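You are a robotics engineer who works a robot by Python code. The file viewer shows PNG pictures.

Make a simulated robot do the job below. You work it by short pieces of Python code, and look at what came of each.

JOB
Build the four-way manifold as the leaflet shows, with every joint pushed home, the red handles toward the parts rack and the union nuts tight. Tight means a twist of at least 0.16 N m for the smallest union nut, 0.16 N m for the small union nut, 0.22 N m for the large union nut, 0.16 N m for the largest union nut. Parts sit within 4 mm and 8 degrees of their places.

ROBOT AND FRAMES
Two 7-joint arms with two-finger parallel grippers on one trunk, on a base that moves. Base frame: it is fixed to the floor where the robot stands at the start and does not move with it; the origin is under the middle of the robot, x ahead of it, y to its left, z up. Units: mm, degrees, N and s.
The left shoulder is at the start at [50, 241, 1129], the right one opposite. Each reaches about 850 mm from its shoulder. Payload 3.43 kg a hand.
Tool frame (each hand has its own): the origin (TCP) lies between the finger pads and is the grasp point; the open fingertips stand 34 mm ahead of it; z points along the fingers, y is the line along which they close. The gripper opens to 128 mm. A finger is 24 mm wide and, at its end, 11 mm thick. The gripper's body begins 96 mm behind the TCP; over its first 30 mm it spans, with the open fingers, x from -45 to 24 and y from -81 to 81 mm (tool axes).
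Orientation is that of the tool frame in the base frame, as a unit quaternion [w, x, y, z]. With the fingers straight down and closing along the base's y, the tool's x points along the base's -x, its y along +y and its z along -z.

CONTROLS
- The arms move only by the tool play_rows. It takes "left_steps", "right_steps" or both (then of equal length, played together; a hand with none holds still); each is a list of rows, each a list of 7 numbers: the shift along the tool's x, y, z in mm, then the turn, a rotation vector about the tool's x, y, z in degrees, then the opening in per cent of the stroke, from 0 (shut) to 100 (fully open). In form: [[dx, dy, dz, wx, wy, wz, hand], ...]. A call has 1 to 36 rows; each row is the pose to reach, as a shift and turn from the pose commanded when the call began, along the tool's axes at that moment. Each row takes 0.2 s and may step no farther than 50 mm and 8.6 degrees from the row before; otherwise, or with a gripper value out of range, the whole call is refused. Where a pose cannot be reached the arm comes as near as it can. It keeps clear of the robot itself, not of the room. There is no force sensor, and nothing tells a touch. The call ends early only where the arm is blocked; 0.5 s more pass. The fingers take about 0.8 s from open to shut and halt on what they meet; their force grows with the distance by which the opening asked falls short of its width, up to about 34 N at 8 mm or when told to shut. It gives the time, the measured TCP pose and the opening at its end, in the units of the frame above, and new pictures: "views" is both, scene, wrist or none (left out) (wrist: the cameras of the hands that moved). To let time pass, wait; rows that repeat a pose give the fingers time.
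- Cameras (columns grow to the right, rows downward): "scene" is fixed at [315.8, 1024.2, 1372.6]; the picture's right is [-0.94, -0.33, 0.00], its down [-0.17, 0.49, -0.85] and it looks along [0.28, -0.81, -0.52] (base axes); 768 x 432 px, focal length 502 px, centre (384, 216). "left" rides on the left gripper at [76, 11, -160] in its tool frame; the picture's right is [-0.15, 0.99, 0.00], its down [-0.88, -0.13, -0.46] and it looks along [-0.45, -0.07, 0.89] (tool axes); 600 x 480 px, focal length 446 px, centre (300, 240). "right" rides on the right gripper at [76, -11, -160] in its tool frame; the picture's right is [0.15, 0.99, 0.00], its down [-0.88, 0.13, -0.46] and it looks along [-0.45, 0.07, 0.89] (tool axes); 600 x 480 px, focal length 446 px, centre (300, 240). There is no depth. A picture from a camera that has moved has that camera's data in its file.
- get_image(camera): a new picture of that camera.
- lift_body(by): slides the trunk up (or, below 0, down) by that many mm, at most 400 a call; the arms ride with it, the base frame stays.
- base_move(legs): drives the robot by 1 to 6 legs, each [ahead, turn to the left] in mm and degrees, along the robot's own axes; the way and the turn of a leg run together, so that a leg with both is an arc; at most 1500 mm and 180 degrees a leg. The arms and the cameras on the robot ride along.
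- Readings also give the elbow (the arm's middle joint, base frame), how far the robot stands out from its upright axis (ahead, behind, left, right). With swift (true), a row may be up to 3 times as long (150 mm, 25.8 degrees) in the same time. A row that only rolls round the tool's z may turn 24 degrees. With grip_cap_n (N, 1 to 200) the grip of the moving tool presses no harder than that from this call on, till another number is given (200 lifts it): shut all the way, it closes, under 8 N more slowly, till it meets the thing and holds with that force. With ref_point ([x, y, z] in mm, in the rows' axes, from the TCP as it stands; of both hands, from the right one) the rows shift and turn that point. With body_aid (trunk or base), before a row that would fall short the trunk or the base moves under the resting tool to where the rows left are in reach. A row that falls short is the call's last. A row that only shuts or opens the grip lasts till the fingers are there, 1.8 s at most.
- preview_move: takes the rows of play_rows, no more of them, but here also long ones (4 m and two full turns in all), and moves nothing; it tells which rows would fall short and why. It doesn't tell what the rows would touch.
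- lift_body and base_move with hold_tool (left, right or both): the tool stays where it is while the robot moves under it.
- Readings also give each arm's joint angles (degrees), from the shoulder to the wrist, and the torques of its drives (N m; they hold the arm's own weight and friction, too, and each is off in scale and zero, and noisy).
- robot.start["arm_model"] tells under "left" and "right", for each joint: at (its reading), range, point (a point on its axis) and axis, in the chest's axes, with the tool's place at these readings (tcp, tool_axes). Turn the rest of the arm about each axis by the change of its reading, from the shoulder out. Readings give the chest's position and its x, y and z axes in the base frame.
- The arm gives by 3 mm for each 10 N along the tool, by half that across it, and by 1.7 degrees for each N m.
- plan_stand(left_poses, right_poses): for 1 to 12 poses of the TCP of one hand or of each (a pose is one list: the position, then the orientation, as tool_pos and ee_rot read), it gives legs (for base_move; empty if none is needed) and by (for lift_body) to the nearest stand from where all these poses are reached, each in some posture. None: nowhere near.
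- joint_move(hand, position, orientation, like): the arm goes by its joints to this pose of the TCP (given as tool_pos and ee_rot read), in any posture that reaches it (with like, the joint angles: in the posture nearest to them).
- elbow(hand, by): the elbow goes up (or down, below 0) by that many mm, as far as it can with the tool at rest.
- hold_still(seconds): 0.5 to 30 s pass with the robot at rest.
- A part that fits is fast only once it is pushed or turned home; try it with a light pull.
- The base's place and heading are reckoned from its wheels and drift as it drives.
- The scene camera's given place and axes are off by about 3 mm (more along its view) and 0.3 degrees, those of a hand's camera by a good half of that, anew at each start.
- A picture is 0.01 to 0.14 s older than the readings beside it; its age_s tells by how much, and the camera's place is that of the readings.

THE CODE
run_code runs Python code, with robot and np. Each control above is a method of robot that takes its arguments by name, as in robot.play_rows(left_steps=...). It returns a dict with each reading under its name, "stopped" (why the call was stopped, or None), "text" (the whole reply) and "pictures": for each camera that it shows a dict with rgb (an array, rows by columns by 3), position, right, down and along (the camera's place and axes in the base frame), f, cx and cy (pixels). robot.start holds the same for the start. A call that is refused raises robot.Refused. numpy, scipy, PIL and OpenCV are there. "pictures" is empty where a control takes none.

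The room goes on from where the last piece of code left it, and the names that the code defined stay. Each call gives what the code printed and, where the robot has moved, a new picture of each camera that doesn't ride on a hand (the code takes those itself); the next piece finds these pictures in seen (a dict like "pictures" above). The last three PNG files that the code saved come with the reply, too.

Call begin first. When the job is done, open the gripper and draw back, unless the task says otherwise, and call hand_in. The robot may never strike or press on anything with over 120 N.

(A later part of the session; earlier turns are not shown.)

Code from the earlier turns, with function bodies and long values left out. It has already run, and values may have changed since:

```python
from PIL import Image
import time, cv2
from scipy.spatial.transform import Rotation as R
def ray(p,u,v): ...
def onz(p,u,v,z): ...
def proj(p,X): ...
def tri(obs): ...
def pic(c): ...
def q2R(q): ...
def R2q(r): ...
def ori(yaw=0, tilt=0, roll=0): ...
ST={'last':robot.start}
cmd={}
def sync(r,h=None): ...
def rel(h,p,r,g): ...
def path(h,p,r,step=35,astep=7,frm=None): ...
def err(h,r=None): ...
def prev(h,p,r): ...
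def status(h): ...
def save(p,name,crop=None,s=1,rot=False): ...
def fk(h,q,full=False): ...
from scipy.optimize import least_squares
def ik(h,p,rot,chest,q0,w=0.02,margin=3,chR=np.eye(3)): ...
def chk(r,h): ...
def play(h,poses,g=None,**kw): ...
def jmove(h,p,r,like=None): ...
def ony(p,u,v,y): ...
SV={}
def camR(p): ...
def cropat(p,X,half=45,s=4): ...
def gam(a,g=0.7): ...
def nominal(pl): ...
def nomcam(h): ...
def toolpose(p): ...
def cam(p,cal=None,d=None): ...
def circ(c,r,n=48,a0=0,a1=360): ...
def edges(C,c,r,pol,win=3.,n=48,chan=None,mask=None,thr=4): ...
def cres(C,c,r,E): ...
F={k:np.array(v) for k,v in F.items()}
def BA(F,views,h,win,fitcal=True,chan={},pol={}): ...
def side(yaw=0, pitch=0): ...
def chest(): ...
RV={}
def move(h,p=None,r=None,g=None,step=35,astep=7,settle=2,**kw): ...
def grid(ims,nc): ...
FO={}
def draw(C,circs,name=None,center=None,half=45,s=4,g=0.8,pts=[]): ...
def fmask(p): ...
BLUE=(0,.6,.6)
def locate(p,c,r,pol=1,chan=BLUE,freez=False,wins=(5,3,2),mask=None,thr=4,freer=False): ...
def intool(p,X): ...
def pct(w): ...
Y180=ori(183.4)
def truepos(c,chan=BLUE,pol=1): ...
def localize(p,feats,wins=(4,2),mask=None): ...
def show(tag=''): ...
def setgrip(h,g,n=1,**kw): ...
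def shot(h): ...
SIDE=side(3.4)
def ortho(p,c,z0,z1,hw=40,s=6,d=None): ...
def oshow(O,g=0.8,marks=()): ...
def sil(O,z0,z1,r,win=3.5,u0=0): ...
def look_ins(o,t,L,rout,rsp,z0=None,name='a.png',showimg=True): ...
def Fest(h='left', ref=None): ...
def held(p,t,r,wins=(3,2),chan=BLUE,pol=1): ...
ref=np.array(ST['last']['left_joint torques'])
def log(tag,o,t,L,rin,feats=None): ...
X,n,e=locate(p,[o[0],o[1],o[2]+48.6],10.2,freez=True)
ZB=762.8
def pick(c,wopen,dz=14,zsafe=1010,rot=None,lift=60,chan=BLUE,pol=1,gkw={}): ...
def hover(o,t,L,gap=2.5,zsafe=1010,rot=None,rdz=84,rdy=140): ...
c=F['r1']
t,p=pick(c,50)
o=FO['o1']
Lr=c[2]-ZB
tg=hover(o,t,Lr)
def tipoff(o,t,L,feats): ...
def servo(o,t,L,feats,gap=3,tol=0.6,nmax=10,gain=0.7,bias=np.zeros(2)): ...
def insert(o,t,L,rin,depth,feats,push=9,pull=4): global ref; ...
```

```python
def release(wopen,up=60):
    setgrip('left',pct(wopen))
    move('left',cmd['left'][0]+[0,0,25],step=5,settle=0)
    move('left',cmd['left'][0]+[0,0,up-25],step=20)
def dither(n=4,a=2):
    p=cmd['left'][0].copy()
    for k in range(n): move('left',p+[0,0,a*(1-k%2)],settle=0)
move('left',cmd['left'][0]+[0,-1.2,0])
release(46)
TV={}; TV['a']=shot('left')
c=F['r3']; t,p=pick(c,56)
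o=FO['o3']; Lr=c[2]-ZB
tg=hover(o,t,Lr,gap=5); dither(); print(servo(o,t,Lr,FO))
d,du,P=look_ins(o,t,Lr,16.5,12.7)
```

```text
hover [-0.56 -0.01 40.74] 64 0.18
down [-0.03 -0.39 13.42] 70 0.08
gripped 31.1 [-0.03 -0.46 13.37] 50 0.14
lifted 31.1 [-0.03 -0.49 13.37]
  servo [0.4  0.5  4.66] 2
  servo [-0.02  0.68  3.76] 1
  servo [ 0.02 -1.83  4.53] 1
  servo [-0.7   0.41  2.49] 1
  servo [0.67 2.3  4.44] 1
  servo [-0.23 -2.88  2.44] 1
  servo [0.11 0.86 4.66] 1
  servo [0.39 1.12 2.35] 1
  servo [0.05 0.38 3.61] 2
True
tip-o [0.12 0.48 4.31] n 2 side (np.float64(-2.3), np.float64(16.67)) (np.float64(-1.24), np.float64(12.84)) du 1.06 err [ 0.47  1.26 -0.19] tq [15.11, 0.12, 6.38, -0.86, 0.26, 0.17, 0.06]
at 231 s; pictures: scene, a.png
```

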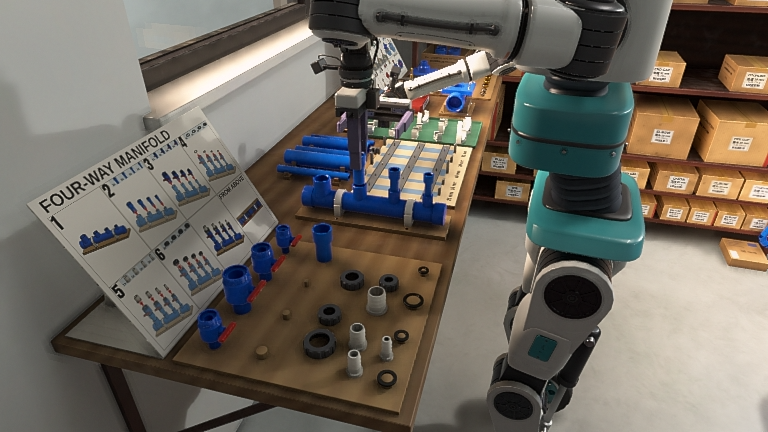

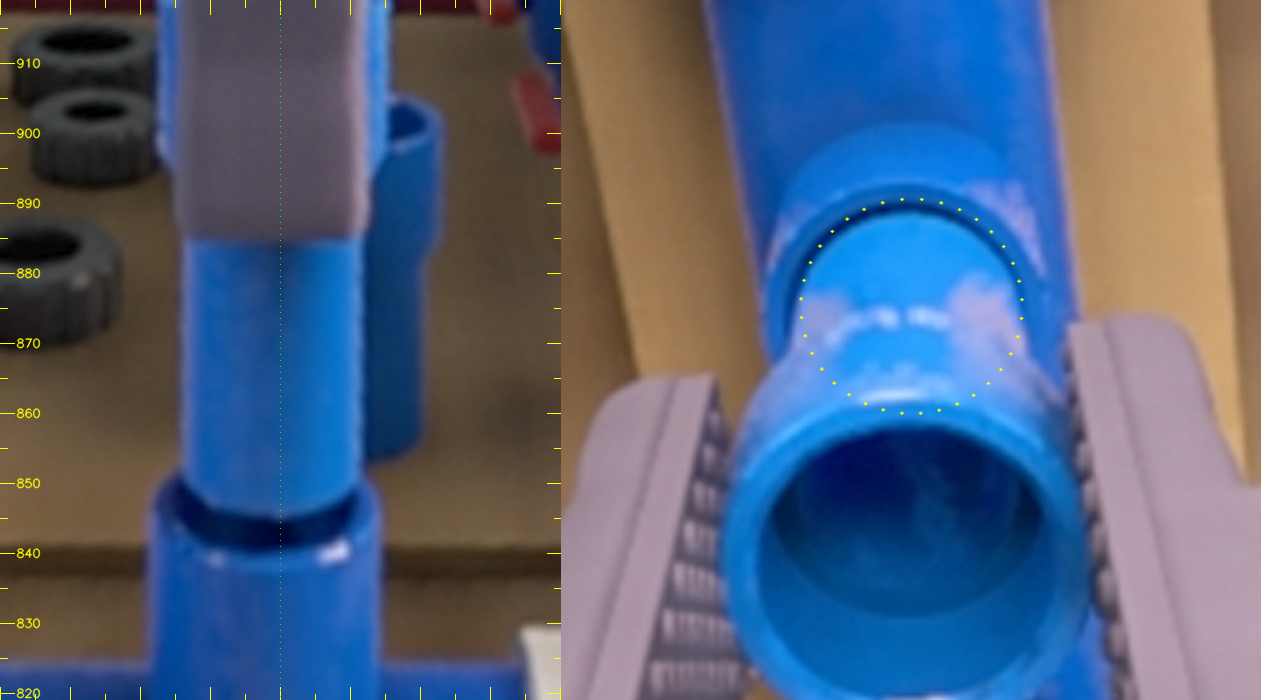

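```python
def hullmask(p,m,circs,grow=0.5):
    C=cam(p); P,Rt=p['T']; pts=[]
    for t,r in circs:
        pts.append(P+Rt.apply(circ(t,r+grow,32)))
    U=proj(C,np.vstack(pts)).astype(np.float32); cv2.fillConvexPoly(m,np.round(cv2.convexHull(U)).astype(np.int32),0); return m
def meas(o,t,L,prof,rout,rsp,zo=(-7,-1),zs=(10,18),img=None,chan=BLUE,pol=1):
    # prof: list of (z0,z1,r) from top of held part
    pl=shot('left'); pr=shot('right'); m=fmask(pl)
    for z0,z1,r in prof: hullmask(pl,m,[(t+[0,0,z0],r),(t+[0,0,z1],r)])
    X,n,e=locate(pl,o,o[3],mask=m,wins=(3,2,1.5),chan=chan,pol=pol); P,Rt=pl['T']; tip=P+Rt.apply(t+[0,0,L]); dl=tip-X
    O=ortho(pr,o,o[2]-25,o[2]+75,s=7)
    a=sil(O,o[2]+zo[0],o[2]+zo[1],rout); b=sil(O,max(tip[2],o[2])+zs[0],max(tip[2],o[2])+zs[1],rsp,u0=a[0]); du=b[0]-a[0]
    ax=O['ax']; pe=np.array([-ax[1],ax[0],0])
    d=ax*du+pe*(dl@pe); d[2]=dl[2]
    print('  left',dl,n,e,'side',[float(x) for x in a+b],'du %.2f'%du,'-> ',d,'| read',err('left')[0])
    if img:
        A=oshow(O); B=draw(cam(pl),[(X,o[3])],center=X+[0,0,15],half=70,s=5)
        Image.fromarray(np.hstack([A[:700],B])).save(img)
    return d
prof=[(0,24,15.8),(24,Lr,12.5)]
b0=np.array([tg[0],tg[1],tg[2]])
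for k in range(8):
    move('left',b0+[0,0,8 if k%2==0 else 6]); d=meas(o,t,Lr,prof,16.5,12.7,img='a.png')
```

```text
few edges 7
  left [1.62 0.08 7.35] 0 9 side [-2.0, 16.69, 0.07, 12.85] du 2.07 ->  [2.07 0.1  7.35] | read [ 1.68  0.58 -1.01]
few edges 1
  left [ 1.87 -0.45  5.02] 0 9 side [-2.38, 16.67, -0.36, 12.82] du 2.02 ->  [ 2.05 -0.44  5.02] | read [ 2.58 -0.22 -0.41]
few edges 5
  left [ 1.65 -0.03  7.49] 0 9 side [-1.91, 16.67, 0.39, 12.88] du 2.30 ->  [2.3  0.01 7.49] | read [ 1.48  0.38 -0.51]
few edges 0
  left [1.9  0.63 5.98] 0 9 side [-1.63, 16.67, 0.29, 12.85] du 1.92 ->  [1.89 0.63 5.98] | read [ 2.18  0.38 -0.31]
  left [ 0.26 -0.56  7.53] 28 0.22 side [-1.95, 16.68, -0.99, 12.83] du 0.96 ->  [ 0.99 -0.51  7.53] | read [ 0.98 -0.42 -0.21]
few edges 1
  left [ 0.96 -0.27  4.06] 0 9 side [-2.02, 16.66, -0.92, 12.85] du 1.10 ->  [ 1.12 -0.26  4.06] | read [ 0.58  0.28 -2.11]
few edges 0
  left [ 2.39 -0.34  7.29] 0 9 side [-1.89, 16.67, -0.01, 12.85] du 1.88 ->  [ 1.91 -0.37  7.29] | read [ 1.78 -0.12 -0.31]
few edges 0
  left [1.77 0.1  4.29] 0 9 side [-2.12, 16.66, -0.01, 12.83] du 2.11 ->  [2.11 0.12 4.29] | read [ 1.28 -0.12 -1.71]
at 237 s; pictures: scene, a.png
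```

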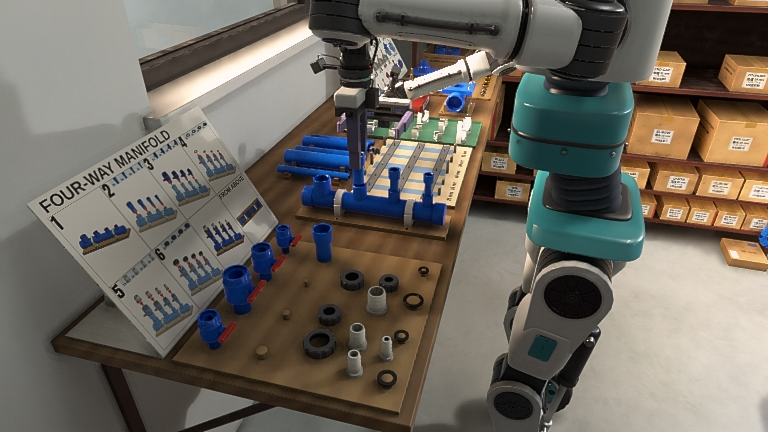

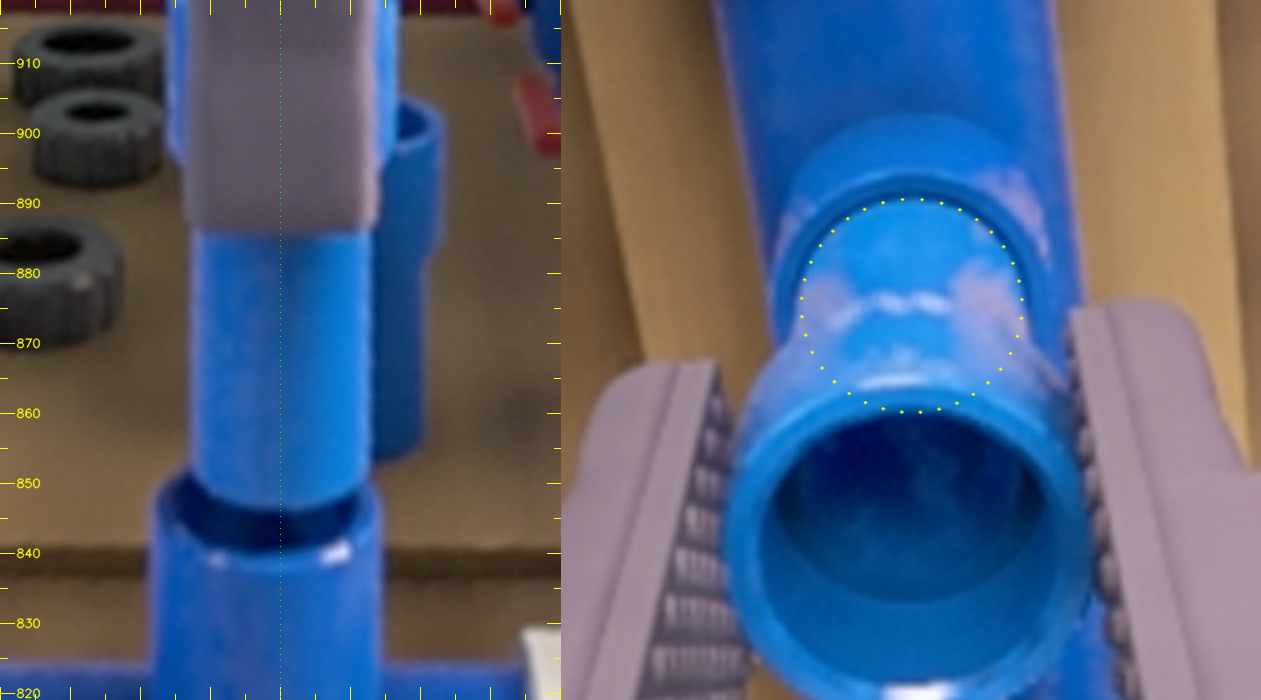

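```python
def rdpose():
    return shot('left')['T']
def locate(p,c,r,pol=1,chan=BLUE,freez=False,wins=(5,3,2),mask=None,thr=4,freer=False,nmin=8):
    C=cam(p); c0=np.array(c,float)[:3].copy(); c=c0.copy(); m=fmask(p) if mask is None else mask
    for win in wins:
        E=edges(C,c,r,pol,win,n=72,chan=chan,mask=m,thr=thr)
        if len(E)<nmin: return c0,0,9
        f=lambda x: cres(C,np.r_[x[:2],x[2] if freez else c[2]],x[2] if freer else r,E)
        s=least_squares(f,c if freez else (np.r_[c[:2],r] if freer else c[:2]),loss='cauchy',f_scale=0.4)
        c[:2]=s.x[:2]
        if freez: c[2]=s.x[2]
        if freer: r=s.x[2]
    if freer: c=np.r_[c,r]
    return c,len(E),round(float(np.median(np.abs(s.fun))),2)
def meas(o,t,L,prof,rout,rsp,zo=(-7,-1),zs=(10,18),img=None,chan=BLUE,pol=1):
    pl=shot('left'); pr=shot('right'); m=fmask(pl)
    for z0,z1,r in prof: hullmask(pl,m,[(t+[0,0,z0],r),(t+[0,0,z1],r)])
    X,n,e=locate(pl,o,o[3],mask=m,wins=(3,2,1.5),chan=chan,pol=pol,nmin=22); P,Rt=pl['T']; tip=P+Rt.apply(t+[0,0,L])
    if np.linalg.norm(X-o[:3])>2 or e>0.4: X=o[:3].copy(); n=0
    dl=tip-X
    O=ortho(pr,o,o[2]-25,o[2]+75,s=7)
    a=sil(O,o[2]+zo[0],o[2]+zo[1],rout); b=sil(O,max(tip[2],o[2])+zs[0],max(tip[2],o[2])+zs[1],rsp,u0=a[0]+dl[0],win=2.5); du=b[0]-a[0]
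    ax=O['ax']; pe=np.array([-ax[1],ax[0],0])
    ok=abs(a[1]-rout)<0.7 and abs(b[1]-rsp)<0.7 and abs(du-dl@ax)<2.5
    d=ax*(du if ok else dl@ax)+pe*(dl@pe); d[2]=dl[2]
    print('  left',dl,n,e,'side',[float(x) for x in a+b],'du %.2f'%du,ok,'-> ',d)
    if img:
        A=oshow(O); B=draw(cam(pl),[(X,o[3])],center=X+[0,0,15],half=70,s=5)
        Image.fromarray(np.hstack([A[:700],B])).save(img)
    return d
def servo(mf,zc,tol=0.55,nmax=8,gain=0.7):
    for k in range(nmax):
        d=mf()
        if np.hypot(d[0],d[1])<tol: return True
        p=cmd['left'][0].copy(); p[:2]-=gain*d[:2]; p[2]=zc+(2 if p[2]<zc+1 else 0)
        move('left',p)
    return np.hypot(d[0],d[1])<1
def log(tag,o,t,L,rin,feats=None):
    pl=shot('left'); P,Rr=pl['T']
    print(tag,'depth',round(o[2]-(P[2]-t[2]-L),2),'err',P-cmd['left'][0],'F',Fest(ref=ref).round(1),'held',held(pl,t,rin))
    return P
print(servo(lambda: meas(o,t,Lr,prof,16.6,12.8),tg[2]+4))
print(insert(o,t,Lr,12.6,18.5,None,push=10))
d=meas(o,t,Lr,prof,16.6,12.8,img='a.png')
```

```text
left [1.77 0.1  4.29] 0 9 side [-2.12, 16.67, -0.01, 12.82] du 2.11 True ->  [2.11 0.12 4.29]
  left [ 0.19 -0.06  2.32] 0 9 side [-1.93, 16.66, -1.56, 12.85] du 0.37 True ->  [ 0.37 -0.05  2.32]
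True
4 depth 4.41 err [-0.16 -0.78 -0.41] F [-1.3  0.1  1.2] held [-0.04 -0.48 13.37]
14.5 depth 15.39 err [ 0.65 -0.2  -0.89] F [-0.9  1.3  2. ] held [-0.05 -0.49 13.37]
21.5 depth 19.03 err [0.34 0.42 2.47] F [-0.4 -0.4 -5.3] held [-0.06 -0.49 13.37]
28.5 depth 19.02 err [0.33 0.43 9.48] F [  2.4  -5.1 -23.2] held [-0.07 -0.5  13.37]
15.022331868497986 depth 18.96 err [ 0.45  0.62 -3.94] F [-0.1  1.  11.3] held [-0.07 -0.48 13.37]
(np.float64(19.022331868497986), np.float64(18.96313839198615))
  left [ -0.97   0.54 -19.02] 0 9 side [-1.49, 16.75, -1.36, 12.98] du 0.13 True ->  [  0.09   0.61 -19.02]
at 248 s; pictures: scene, a.png
```

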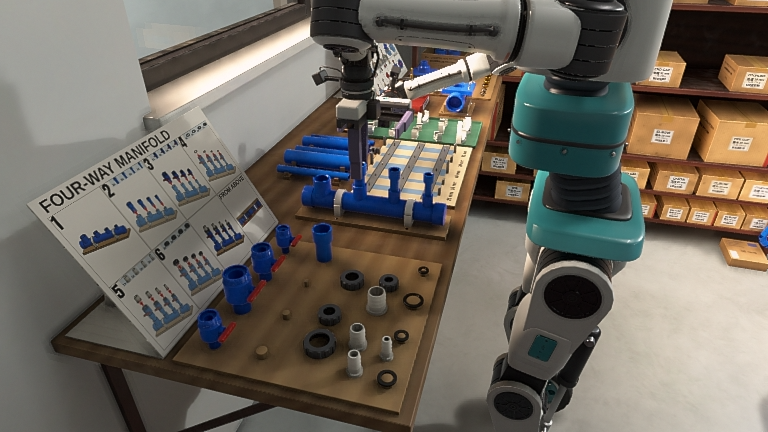

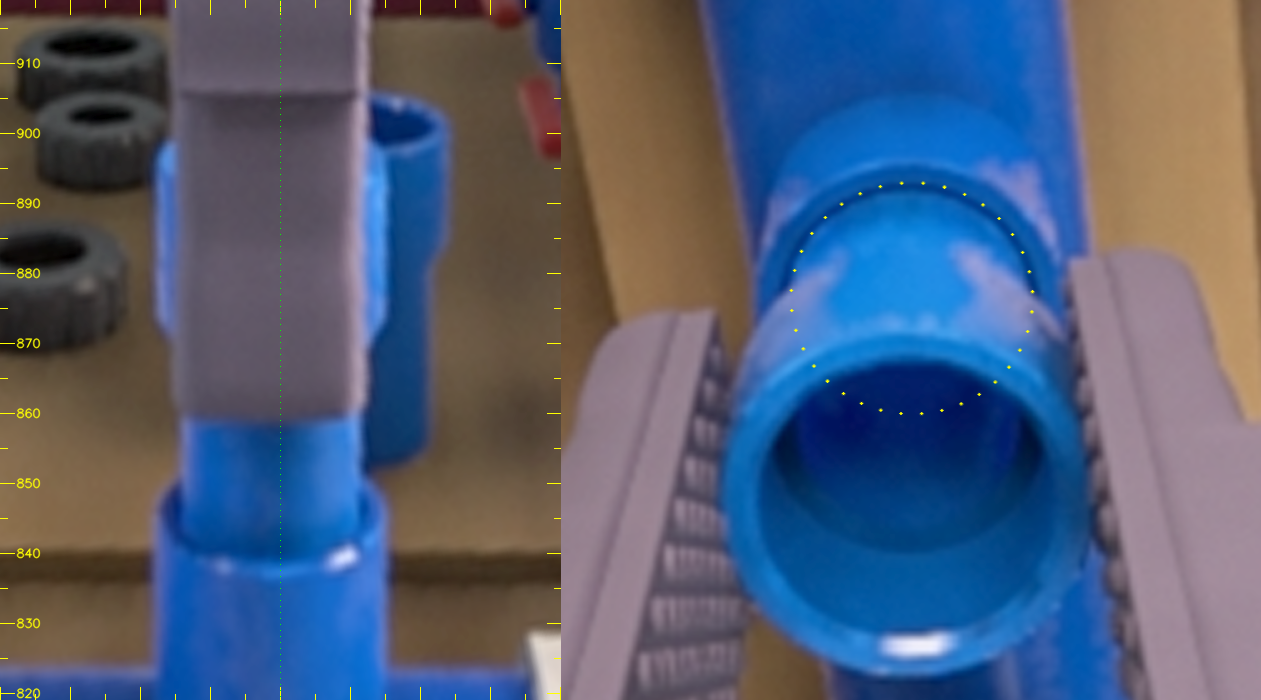

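```python
release(56)
TV['b']=shot('left')
c=F['r4']; t,p=pick(c,64)
o=FO['o4']; Lr=c[2]-ZB
tg=hover(o,t,Lr,gap=6,rdy=135); dither(2); status('right'); status('left')
prof=[(0,28,19.3),(28,Lr,16)]
mf=lambda img=None: meas(o,t,Lr,prof,20.2,16.3,img=img)
print(servo(mf,tg[2]+4)); d=mf('a.png')
```

```text
hover [-0.99  0.77 41.44] 72 0.12
down [-0.62 -0.06 14.37] 71 0.07
gripped 37.8 [-0.6  -0.44 14.37] 56 0.1
lifted 37.8 [-0.61 -0.4  14.37]
right pos [797.2, -24.5, 930.7] err [-2.21 -0.44 -0.08] [ 0.06 -0.17 -0.02] w 127.9 q [57.5, 12.9, -62.3, 12.9, -28.8, 95.2, -116.7] tq [15.48, 0.95, 1.64, 2.64, 1.1, 0.48, 0.01] elb [546.9, -228.9, 1074.1]
left pos [781.6, 110.7, 940.1] err [1.56 0.13 0.02] [ 0.   -0.11  0.15] w 37.8 q [94.3, 10.4, -108.3, 67.3, -79.2, 75.6, 59.2] tq [16.69, -0.19, 5.52, -1.31, 0.13, 0.07, 0.1] elb [600.7, 340.1, 1248.1]
  left [ 1.9  -0.45  6.85] 0 9 side [-1.86, 20.15, 0.76, 16.39] du 2.62 True ->  [ 2.65 -0.41  6.85]
  left [-0.35  0.84  3.07] 29 0.3 side [-2.06, 20.16, -1.68, 16.33] du 0.38 True ->  [0.33 0.88 3.07]
  left [-0.73 -0.77  5.46] 29 0.2 side [-1.86, 20.16, -2.28, 16.35] du -0.42 True ->  [-0.38 -0.75  5.46]
  left [-0.8  -0.48  4.08] 29 0.16 side [-1.91, 20.14, -2.37, 16.36] du -0.46 True ->  [-0.44 -0.46  4.08]
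  left [-1.12 -0.42  4.75] 32 0.18 side [-2.1, 20.19, -2.6, 16.36] du -0.50 True ->  [-0.48 -0.39  4.75]
  left [0.38 1.48 4.31] 0 9 side [-2.3, 20.19, -1.15, 16.33] du 1.15 True ->  [1.07 1.51 4.31]
  left [-0.28 -0.14  4.8 ] 27 0.2 side [-2.09, 20.19, -1.91, 16.33] du 0.18 True ->  [ 0.19 -0.12  4.8 ]
True
  left [-0.27 -0.15  4.8 ] 27 0.2 side [-2.1, 20.18, -1.9, 16.32] du 0.20 True ->  [ 0.21 -0.12  4.8 ]
at 274 s; pictures: scene, a.png
```

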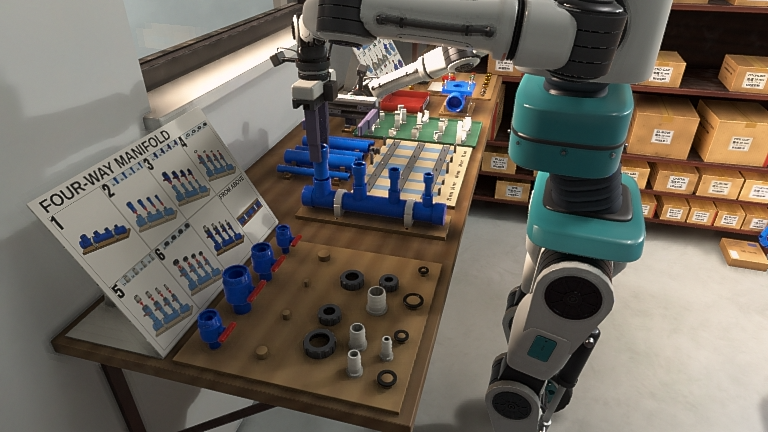

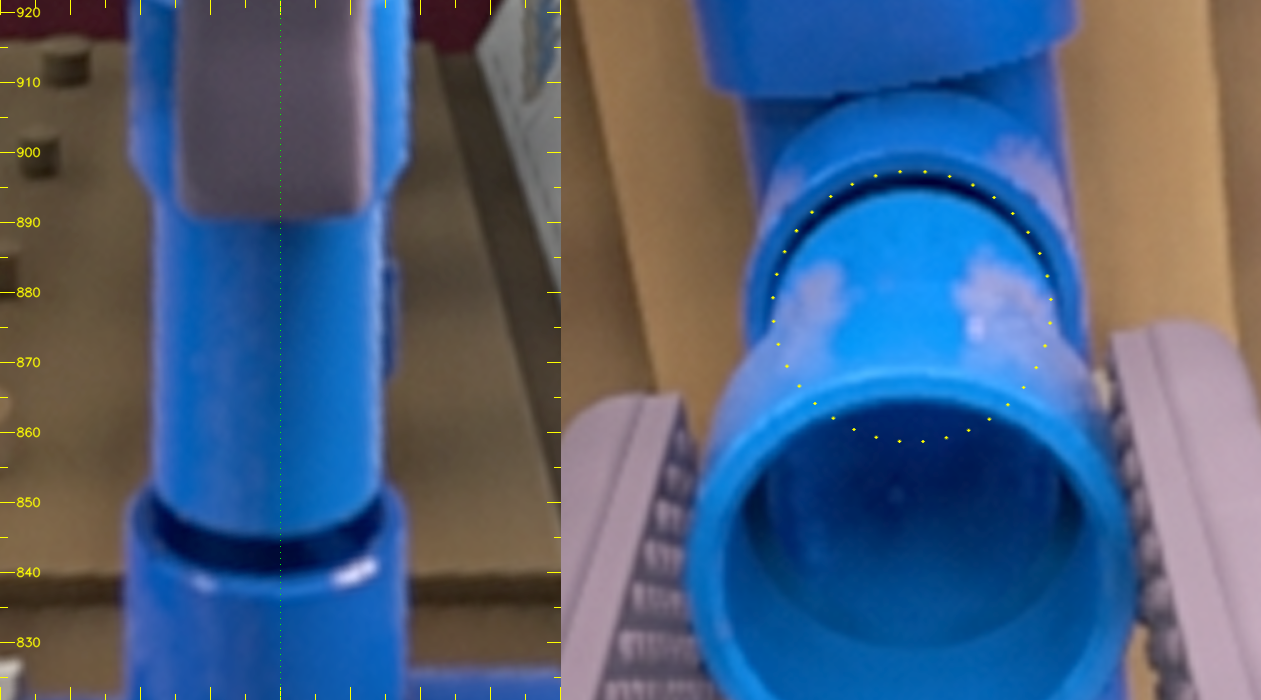

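```python
print(insert(o,t,Lr,16.1,22,None,push=10))
release(62,up=90)
move('right',[660,-70,980],SIDE)
RV['b']=shot('right')
TV={}
move('left',[770,112,990],Y180); TV['a']=shot('left')
move('left',[720,130,990],ori(100),g=100); TV['b']=shot('left')
move('left',[600,125,990],ori(100)); TV['c']=shot('left')
move('left',[600,105,990],Y180); TV['d']=shot('left')
move('left',[600,90,990],ori(260)); TV['e']=shot('left')
move('left',[720,110,990],ori(260)); TV['f']=shot('left'); status('left')
FR={'R%d'%i:np.r_[FO['o%d'%i][:2],z,F['r%d'%i][3]] for i,z in zip((1,2,3,4),(890,892,894.5,898))}
for win in (4,3,2): print(BA(FR,list(TV.values()),'left',win,fitcal=False))
for i in (1,2,3,4): print(FR['R%d'%i],FR['R%d'%i][:3]-FO['o%d'%i][:3], 'depth',F['r%d'%i][2]-ZB-(FR['R%d'%i][2]-FO['o%d'%i][2]))
save(RV['b'],'a.png',s=2)
```

```text
4 depth 5.47 err [ 0.67 -0.73 -1.47] F [-0.6 -0.   0.7] held [-0.57 -0.41 14.37]
18 depth 18.34 err [ 0.67 -0.3  -0.34] F [-0.7 -0.7  0.2] held [-0.56 -0.43 14.37]
25 depth 21.67 err [1.51 0.16 3.33] F [ 0.3 -1.  -7.3] held [-0.55 -0.43 14.37]
32 depth 21.63 err [ 1.49  0.19 10.37] F [  1.7  -1.5 -19.7] held [-0.55 -0.42 14.37]
17.632206427964775 depth 21.64 err [ 1.45  0.3  -4.01] F [-2.8  2.   5.6] held [-0.55 -0.4  14.37]
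(np.float64(21.632206427964775), np.float64(21.63925209535671))
left pos [721.9, 110.4, 989.2] err [ 1.9  0.4 -0.8] [ 0.1   0.24 -0.14] w 127.7 q [104.0, 15.9, -110.5, 86.3, -74.9, 75.0, 146.8] tq [15.9, 0.68, 6.13, -1.57, 0.05, 0.04, 0.12] elb [588.3, 370.3, 1296.9]
(16, np.float64(0.4594935068647293), array([2.  , 2.  , 2.  , 0.25, 0.25, 0.25, 0.5 ]))
(16, np.float64(0.41813871761899213), array([2.  , 2.  , 2.  , 0.25, 0.25, 0.25, 0.5 ]))
(16, np.float64(0.4102205048341285), array([2.  , 2.  , 2.  , 0.25, 0.25, 0.25, 0.5 ]))
[534.22  95.62 889.34   8.34] [-0.53 -0.1  49.92] depth 14.599285354717267
[609.35 100.25 892.12  10.35] [-0.23 -0.06 50.58] depth 16.02497844750428
[689.27 105.23 894.19  12.85] [ 0.01 -0.07 50.2 ] depth 18.852113949115733
[779.49 110.8  898.15  16.38] [ 0.08 -0.13 51.36] depth 21.566525993779806
at 303 s; pictures: scene, a.png
```

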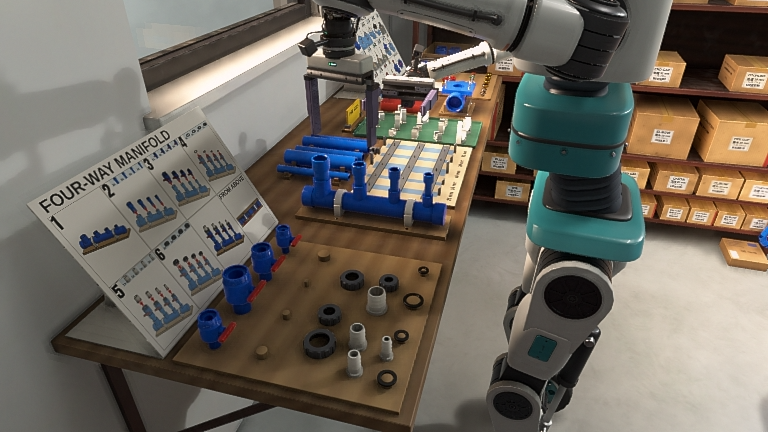

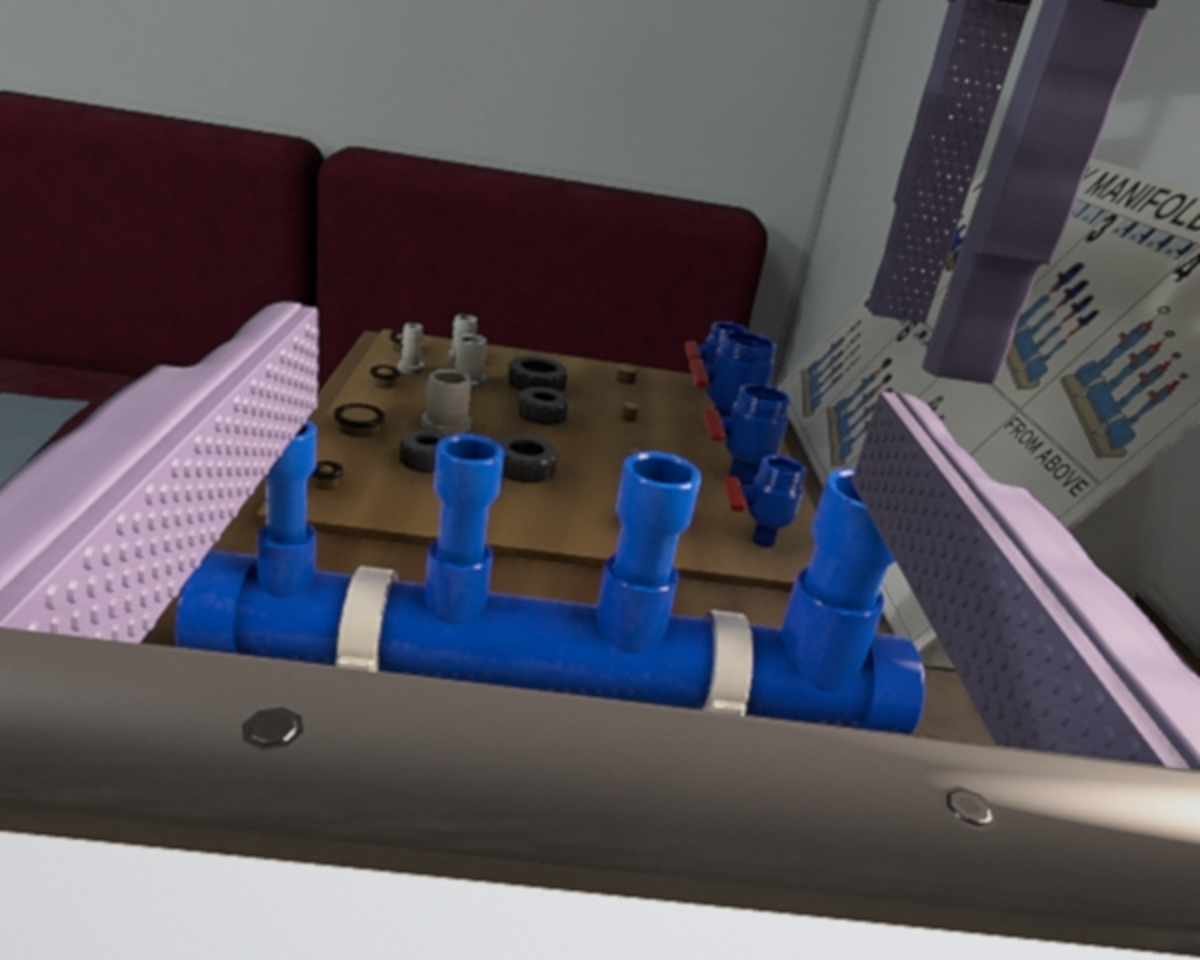

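```python
move('left',[720,250,1000],Y180)
move('left',[770,230,930],ori(93.4,0,0)*R.from_euler('y',-30,degrees=True)); status('left')
p=shot('left'); PV={'a':p}
save(p,'a.png',s=2,rot=True)
ims=[oshow(ortho(p,F[n],750,860,hw=50,s=5)) for n in ('v1','v3')]
Image.fromarray(np.hstack(ims)).save('b.png')
```

```text
left pos [771.5, 229.7, 930.9] err [ 1.5 -0.3  0.9] [ 0.28 -0.01  0.12] w 127.7 q [93.7, 8.1, -117.0, 66.1, -90.4, 94.1, -29.1] tq [17.22, 0.5, 4.76, -1.47, -0.14, 0.48, 0.11] elb [600.4, 328.3, 1243.2]
at 309 s; pictures: scene, a.png, b.png
```

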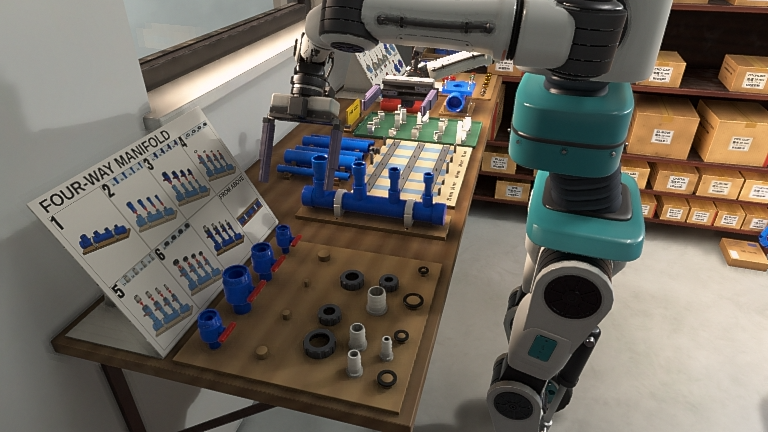

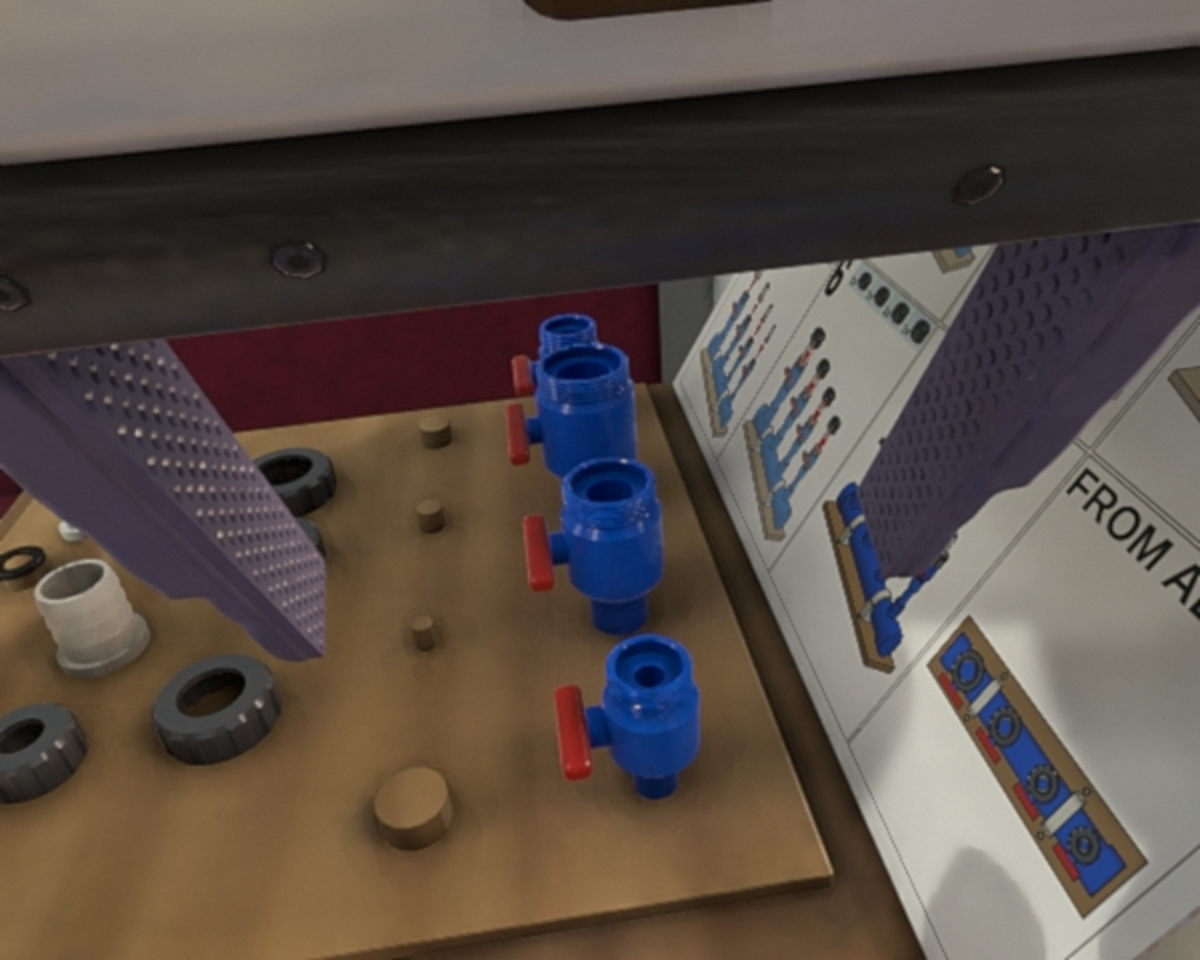

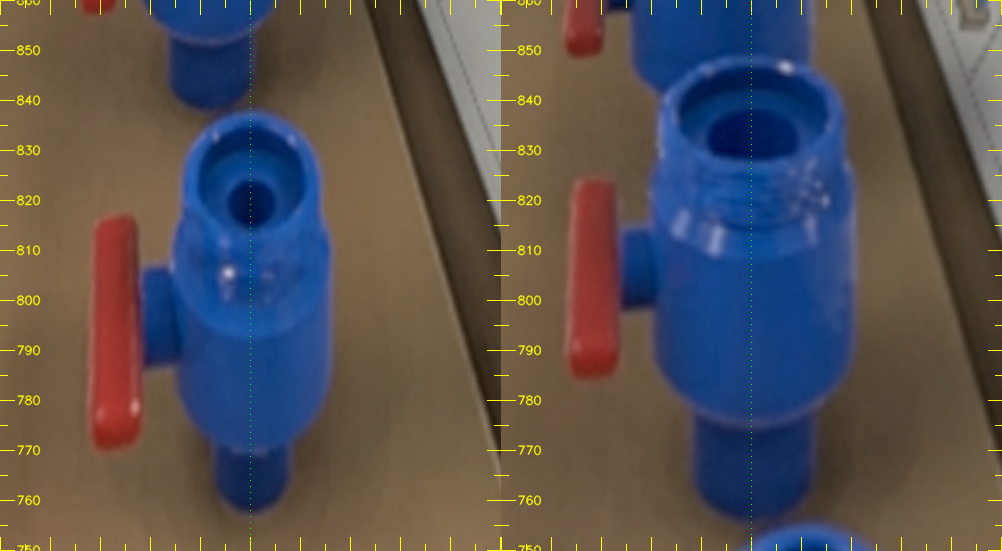

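```python
move('left',[770,260,1000],Y180)
def redpts(p,z,d=None):
    C=cam(p,d=d); im=p['rgb'].astype(float); m=(im[...,0]>1.9*im[...,1])&(im[...,0]>1.8*im[...,2])&(im[...,0]>85)
    m=cv2.morphologyEx(m.astype(np.uint8),cv2.MORPH_CLOSE,np.ones((5,5),np.uint8))
    v,u=np.nonzero(m); dd=C['along']+np.outer((u-C['cx'])/C['f'],C['right'])+np.outer((v-C['cy'])/C['f'],C['down'])
    return C['position']+dd*((z-C['position'][2])/dd[:,2])[:,None]
def handle(p,c,z,d=None):
    X=redpts(p,z,d)[:,:2]-c[:2]; X=X[np.hypot(*X.T)<55]
    if len(X)<200: return None
    (mx,my),(a,b),ang=cv2.minAreaRect(X.astype(np.float32))
    w,v=np.linalg.eigh(np.cov(X.T)); nrm=v[:,0]*np.sign(v[:,0]@X.mean(0))
    return round(np.degrees(np.arctan2(nrm[1],nrm[0]))%360,1),round(max(a,b),1),round(min(a,b),1),np.round([mx,my],1),len(X)
for n,dz,ks in (('v1',26,'hkl'),('v2',28,'ijm'),('v3',31,'hjkl'),('v4',36,'ijm')):
    for k in ks: print(n,k,handle(SV[k],F[n],F[n][2]-dz,SV[k]['d']))
print(np.degrees(np.arctan2(*(FO['o4']-FO['o1'])[[1,0]])))
```

```text
v1 h (np.float64(184.2), 38.6, 10.0, array([-27.2,  -2.2]), 684)
v1 k (np.float64(186.1), 38.1, 9.9, array([-27.5,  -2.1]), 688)
v1 l (np.float64(182.9), 38.1, 9.9, array([-26.8,  -1.5]), 848)
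v2 i (np.float64(183.6), 41.6, 9.4, array([-29.3,  -2. ]), 1016)
v2 j (np.float64(183.8), 70.6, 10.7, array([-30. ,  12.7]), 735)
v2 m (np.float64(183.8), 42.5, 8.7, array([-29.5,  -1.4]), 641)
v3 h (np.float64(183.0), 46.9, 9.7, array([-32.2,  -2.2]), 1200)
v3 j (np.float64(184.3), 47.4, 10.0, array([-32.1,  -2.7]), 1023)
v3 k (np.float64(184.7), 47.2, 9.3, array([-33. ,  -1.8]), 831)
v3 l (np.float64(183.8), 47.9, 9.3, array([-31.6,  -1.3]), 779)
v4 i (np.float64(183.6), 55.1, 10.0, array([-35.6,  -3.5]), 1010)
v4 j (np.float64(183.6), 54.0, 9.8, array([-36.4,  -2.7]), 1022)
v4 m (np.float64(183.8), 54.3, 9.9, array([-35.2,  -2. ]), 1500)
3.5595414962735266
at 312 s; pictures: scene
```

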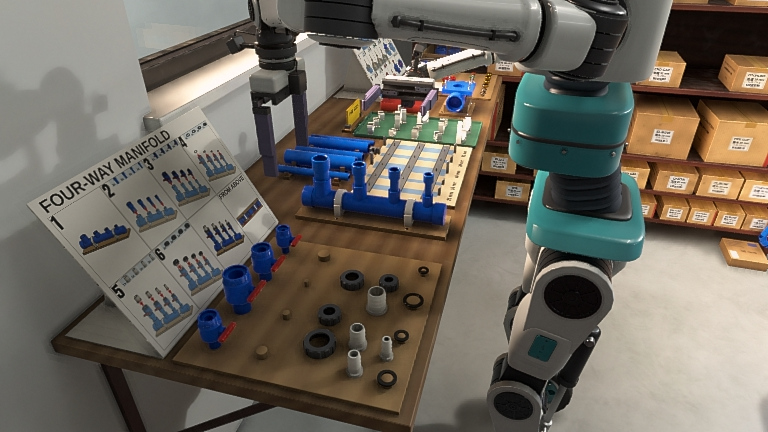

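```python
Y180=ori(183.6); Y90=ori(93.6)
c=F['v1']; t,p=pick(c,54,dz=0,zsafe=1000)
o=FR['R1']; Lv=c[2]-ZB
tg=hover(o,t,Lv,gap=7,zsafe=1040,rot=Y90,rdz=60); dither(2); status('left'); status('right')
prof=[(0,44,16),(44,Lv,8)]
mf=lambda img=None: meas(o,t,Lv,prof,11.4,8.2,zo=(-10,-3),zs=(3,8),img=img)
d=mf('a.png'); save(shot('left'),'b.png',s=2)
```

```text
hover [-0.77  0.38 41.94] 72 0.24
down [-0.7   0.32 -0.17] 67 0.18
down [-0.29 -0.92  0.62] 66 0.23
gripped 30.4 [-0.46 -0.42  0.67] 53 0.3
lifted 30.4 [-0.46 -0.42  0.67]
left pos [535.7, 96.1, 956.6] err [ 1.87  0.96 -0.28] [0.16 0.17 0.13] w 30.4 q [98.9, 17.9, -105.5, 123.3, -89.7, 74.8, 18.8] tq [11.46, 0.19, 5.55, -0.36, 0.09, -0.01, 0.12] elb [593.6, 379.5, 1271.3]
right pos [553.1, -43.7, 952.8] err [-1.12  0.68  3.46] [ 0.06 -0.06 -0.13] w 127.9 q [20.8, 61.3, -58.2, 103.5, -20.9, 56.8, -118.0] tq [6.68, 6.33, 4.43, 4.23, 0.81, 0.54, 0.06] elb [349.8, -439.4, 1083.4]
  left [1.58 0.71 6.4 ] 0 9 side [-1.27, 11.68, -0.32, 7.82] du 0.95 True ->  [0.91 0.67 6.4 ]
at 332 s; pictures: scene, a.png, b.png
```

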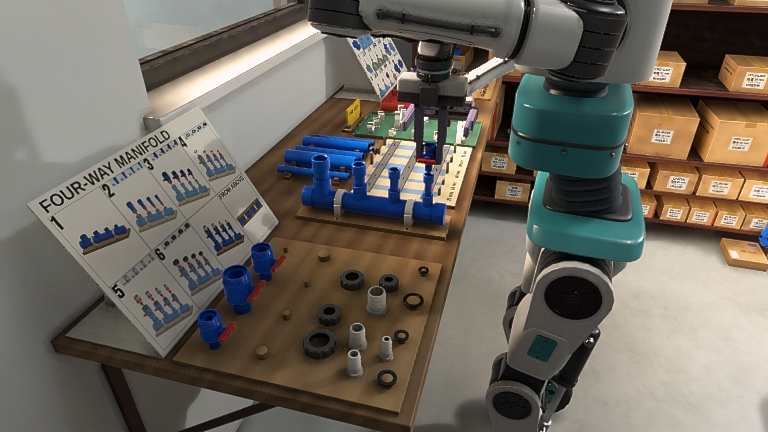

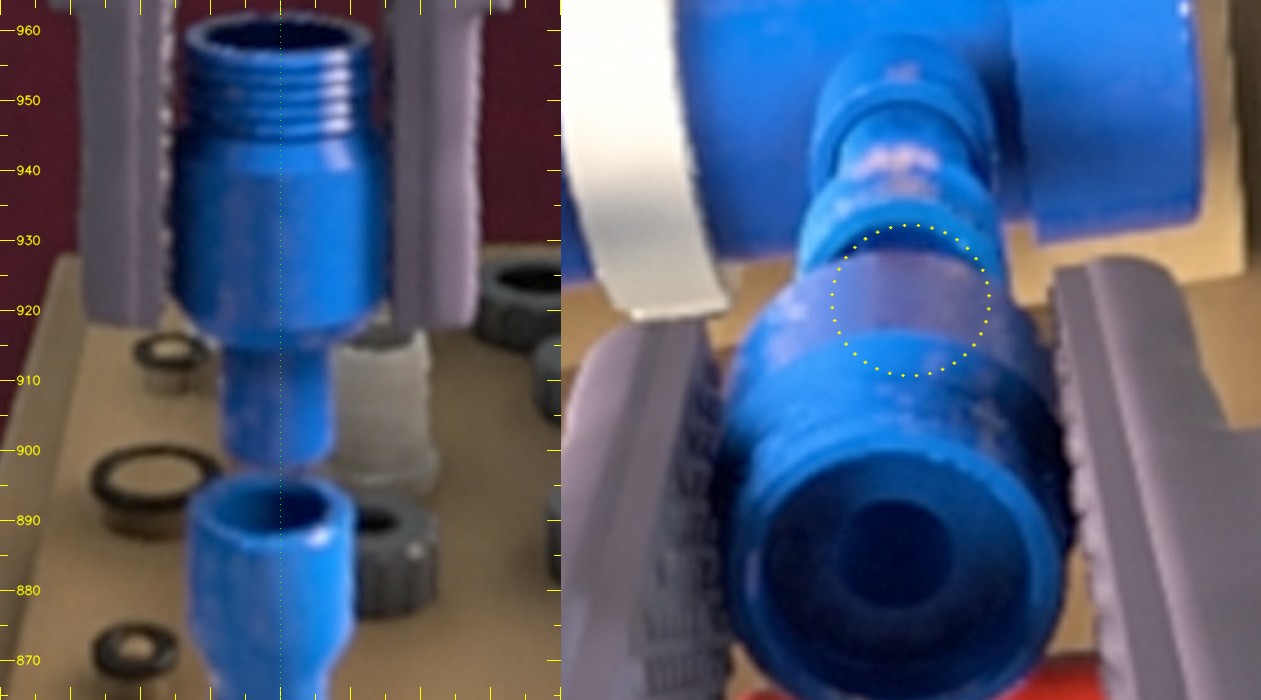

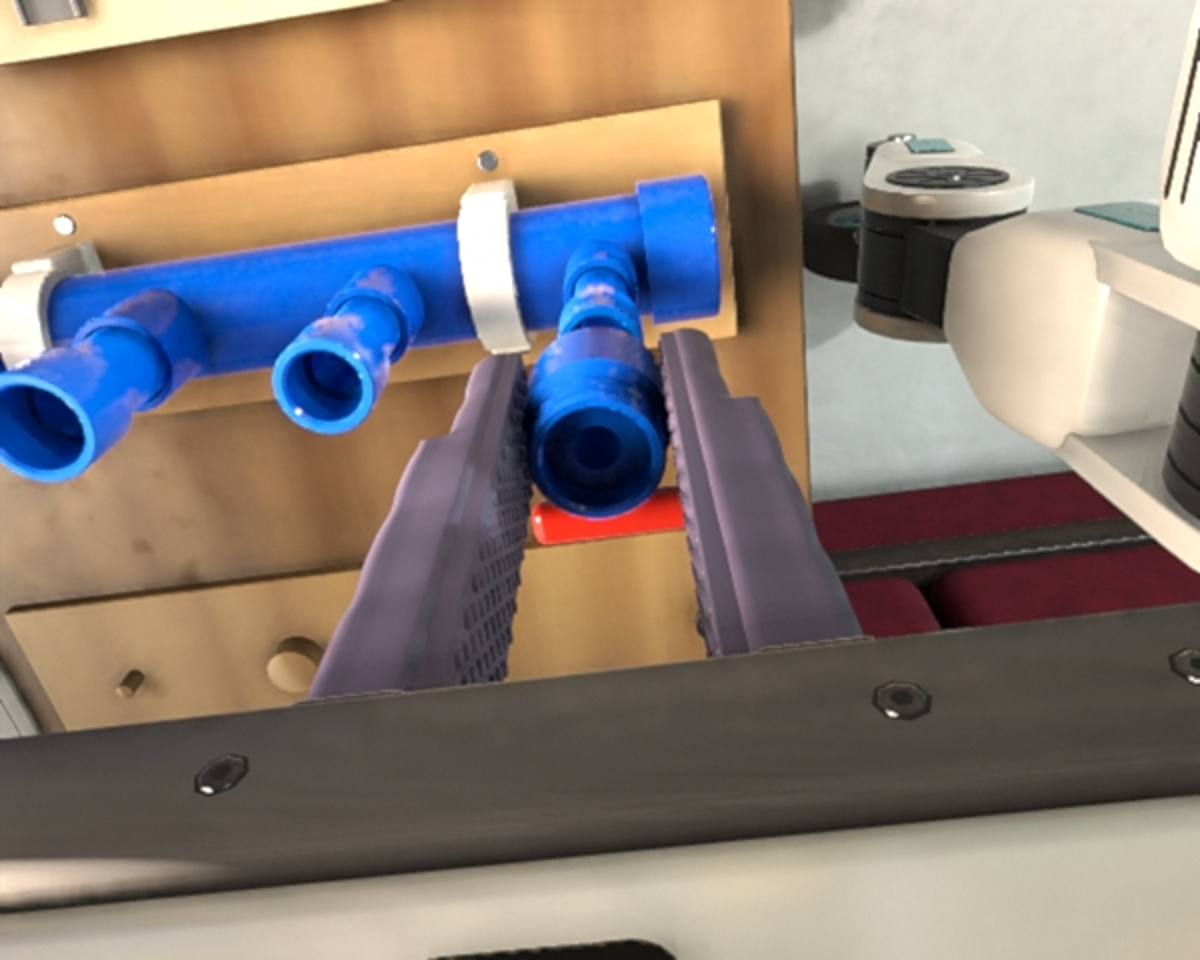

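```python
mf=lambda img=None: meas(o,t,Lv,prof,11.6,8.0,zo=(-10,-3),zs=(4,9),img=img)
print(servo(mf,tg[2]+4))
print(insert(o,t,Lv,11,14,None,push=10))
d=mf('a.png')
```

```text
left [1.58 0.71 6.4 ] 0 9 side [-1.29, 11.69, -0.37, 7.99] du 0.92 True ->  [0.88 0.67 6.4 ]
  left [ 0.12 -0.35  3.47] 0 9 side [-1.65, 11.74, -2.16, 8.29] du -0.51 True ->  [-0.49 -0.38  3.47]
  left [ 1.74 -0.58  5.08] 0 9 side [-1.88, 11.75, -0.63, 7.9] du 1.25 True ->  [ 1.29 -0.61  5.08]
  left [0.3  0.41 4.2 ] 0 9 side [-1.87, 11.75, -1.83, 7.84] du 0.04 True ->  [0.02 0.4  4.2 ]
True
4 depth 4.55 err [ 1.06  0.02 -0.55] F [-2.3 -0.5  1.3] held [-0.4  -0.61  0.67]
10 depth 8.22 err [ 1.5  -0.78  1.78] F [-3.1 -1.6 -4.9] held [-0.39 -0.61  0.67]
17 depth 10.65 err [ 1.87 -0.12  6.35] F [ -1.3  -1.7 -15.4] held [-0.37 -0.63  0.67]
24 depth 15.68 err [ 1.23 -0.92  8.32] F [ -1.9  -1.2 -23.3] held [-0.38 -0.61  0.67]
11.683119444521935 depth 15.04 err [ 1.09 -0.25 -3.36] F [-0.4  1.5 10.1] held [-0.37 -0.57  0.67]
(np.float64(15.683119444521935), np.float64(15.040928145694465))
  left [ -0.16  -0.12 -15.08] 0 9 side [-1.38, 11.64, -0.74, 9.6] du 0.64 False ->  [ -0.16  -0.12 -15.08]
at 344 s; pictures: scene, a.png
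```

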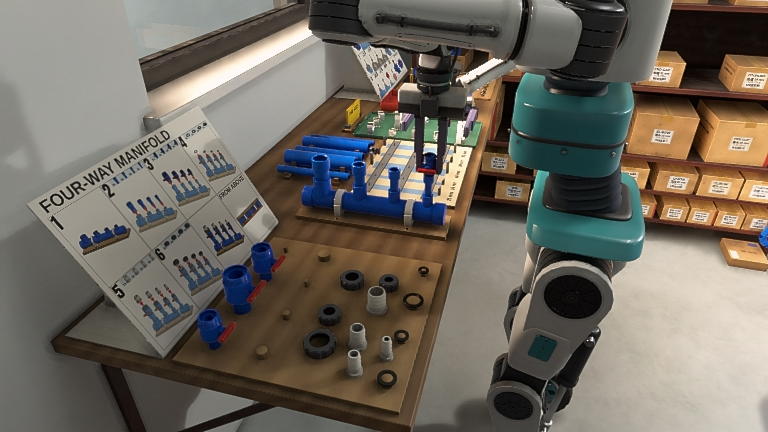

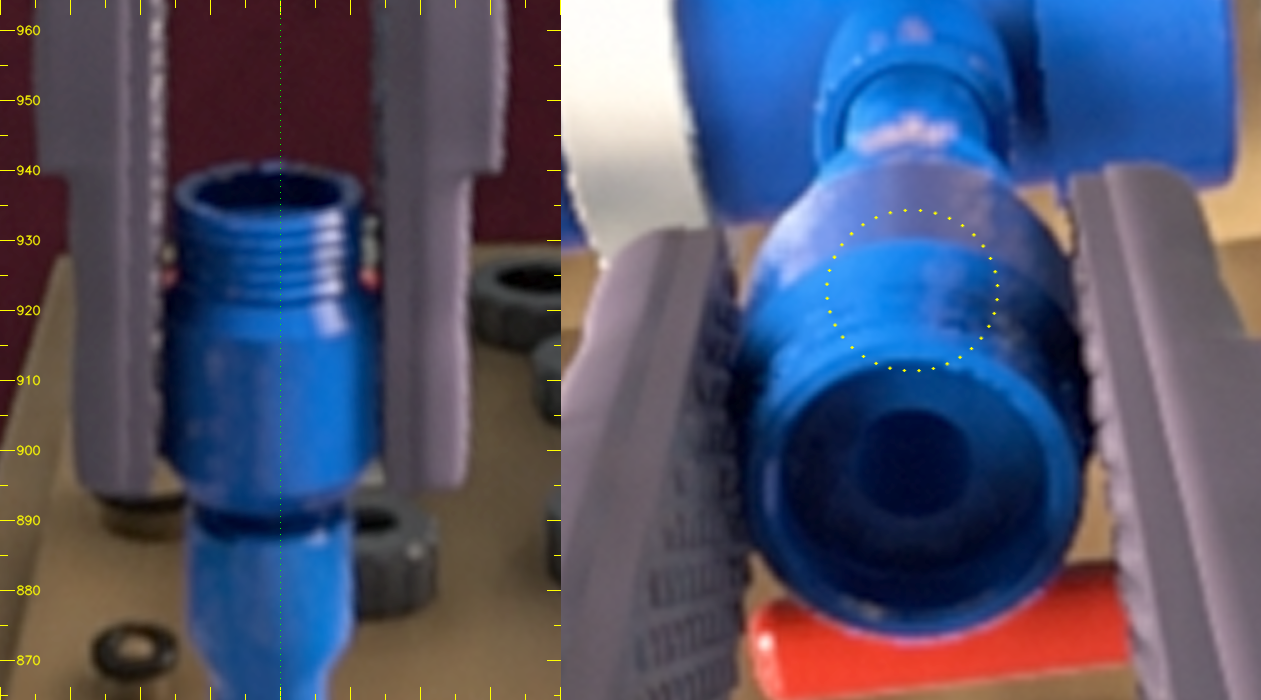

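```python
xy=cmd['left'][0][:2].copy(); z0=o[2]+t[2]+Lv
for dep in (20,24,27,15):
    move('left',[xy[0],xy[1],z0-dep],step=1.5); log(dep,o,t,Lv,11)
```

```text
20 depth 16.35 err [ 0.66 -1.09  3.65] F [-1.3 -2.1 -9.8] held [-0.36 -0.58  0.67]
24 depth 16.29 err [ 0.82 -1.1   7.71] F [  0.3  -3.  -19.7] held [-0.36 -0.59  0.67]
27 depth 16.37 err [ 0.7  -1.06 10.63] F [  0.4  -2.2 -27. ] held [-0.37 -0.6   0.67]
15 depth 16.36 err [ 0.79 -1.05 -1.36] F [-2.5 -1.5 -0.8] held [-0.36 -0.59  0.67]
at 349 s; pictures: scene
```

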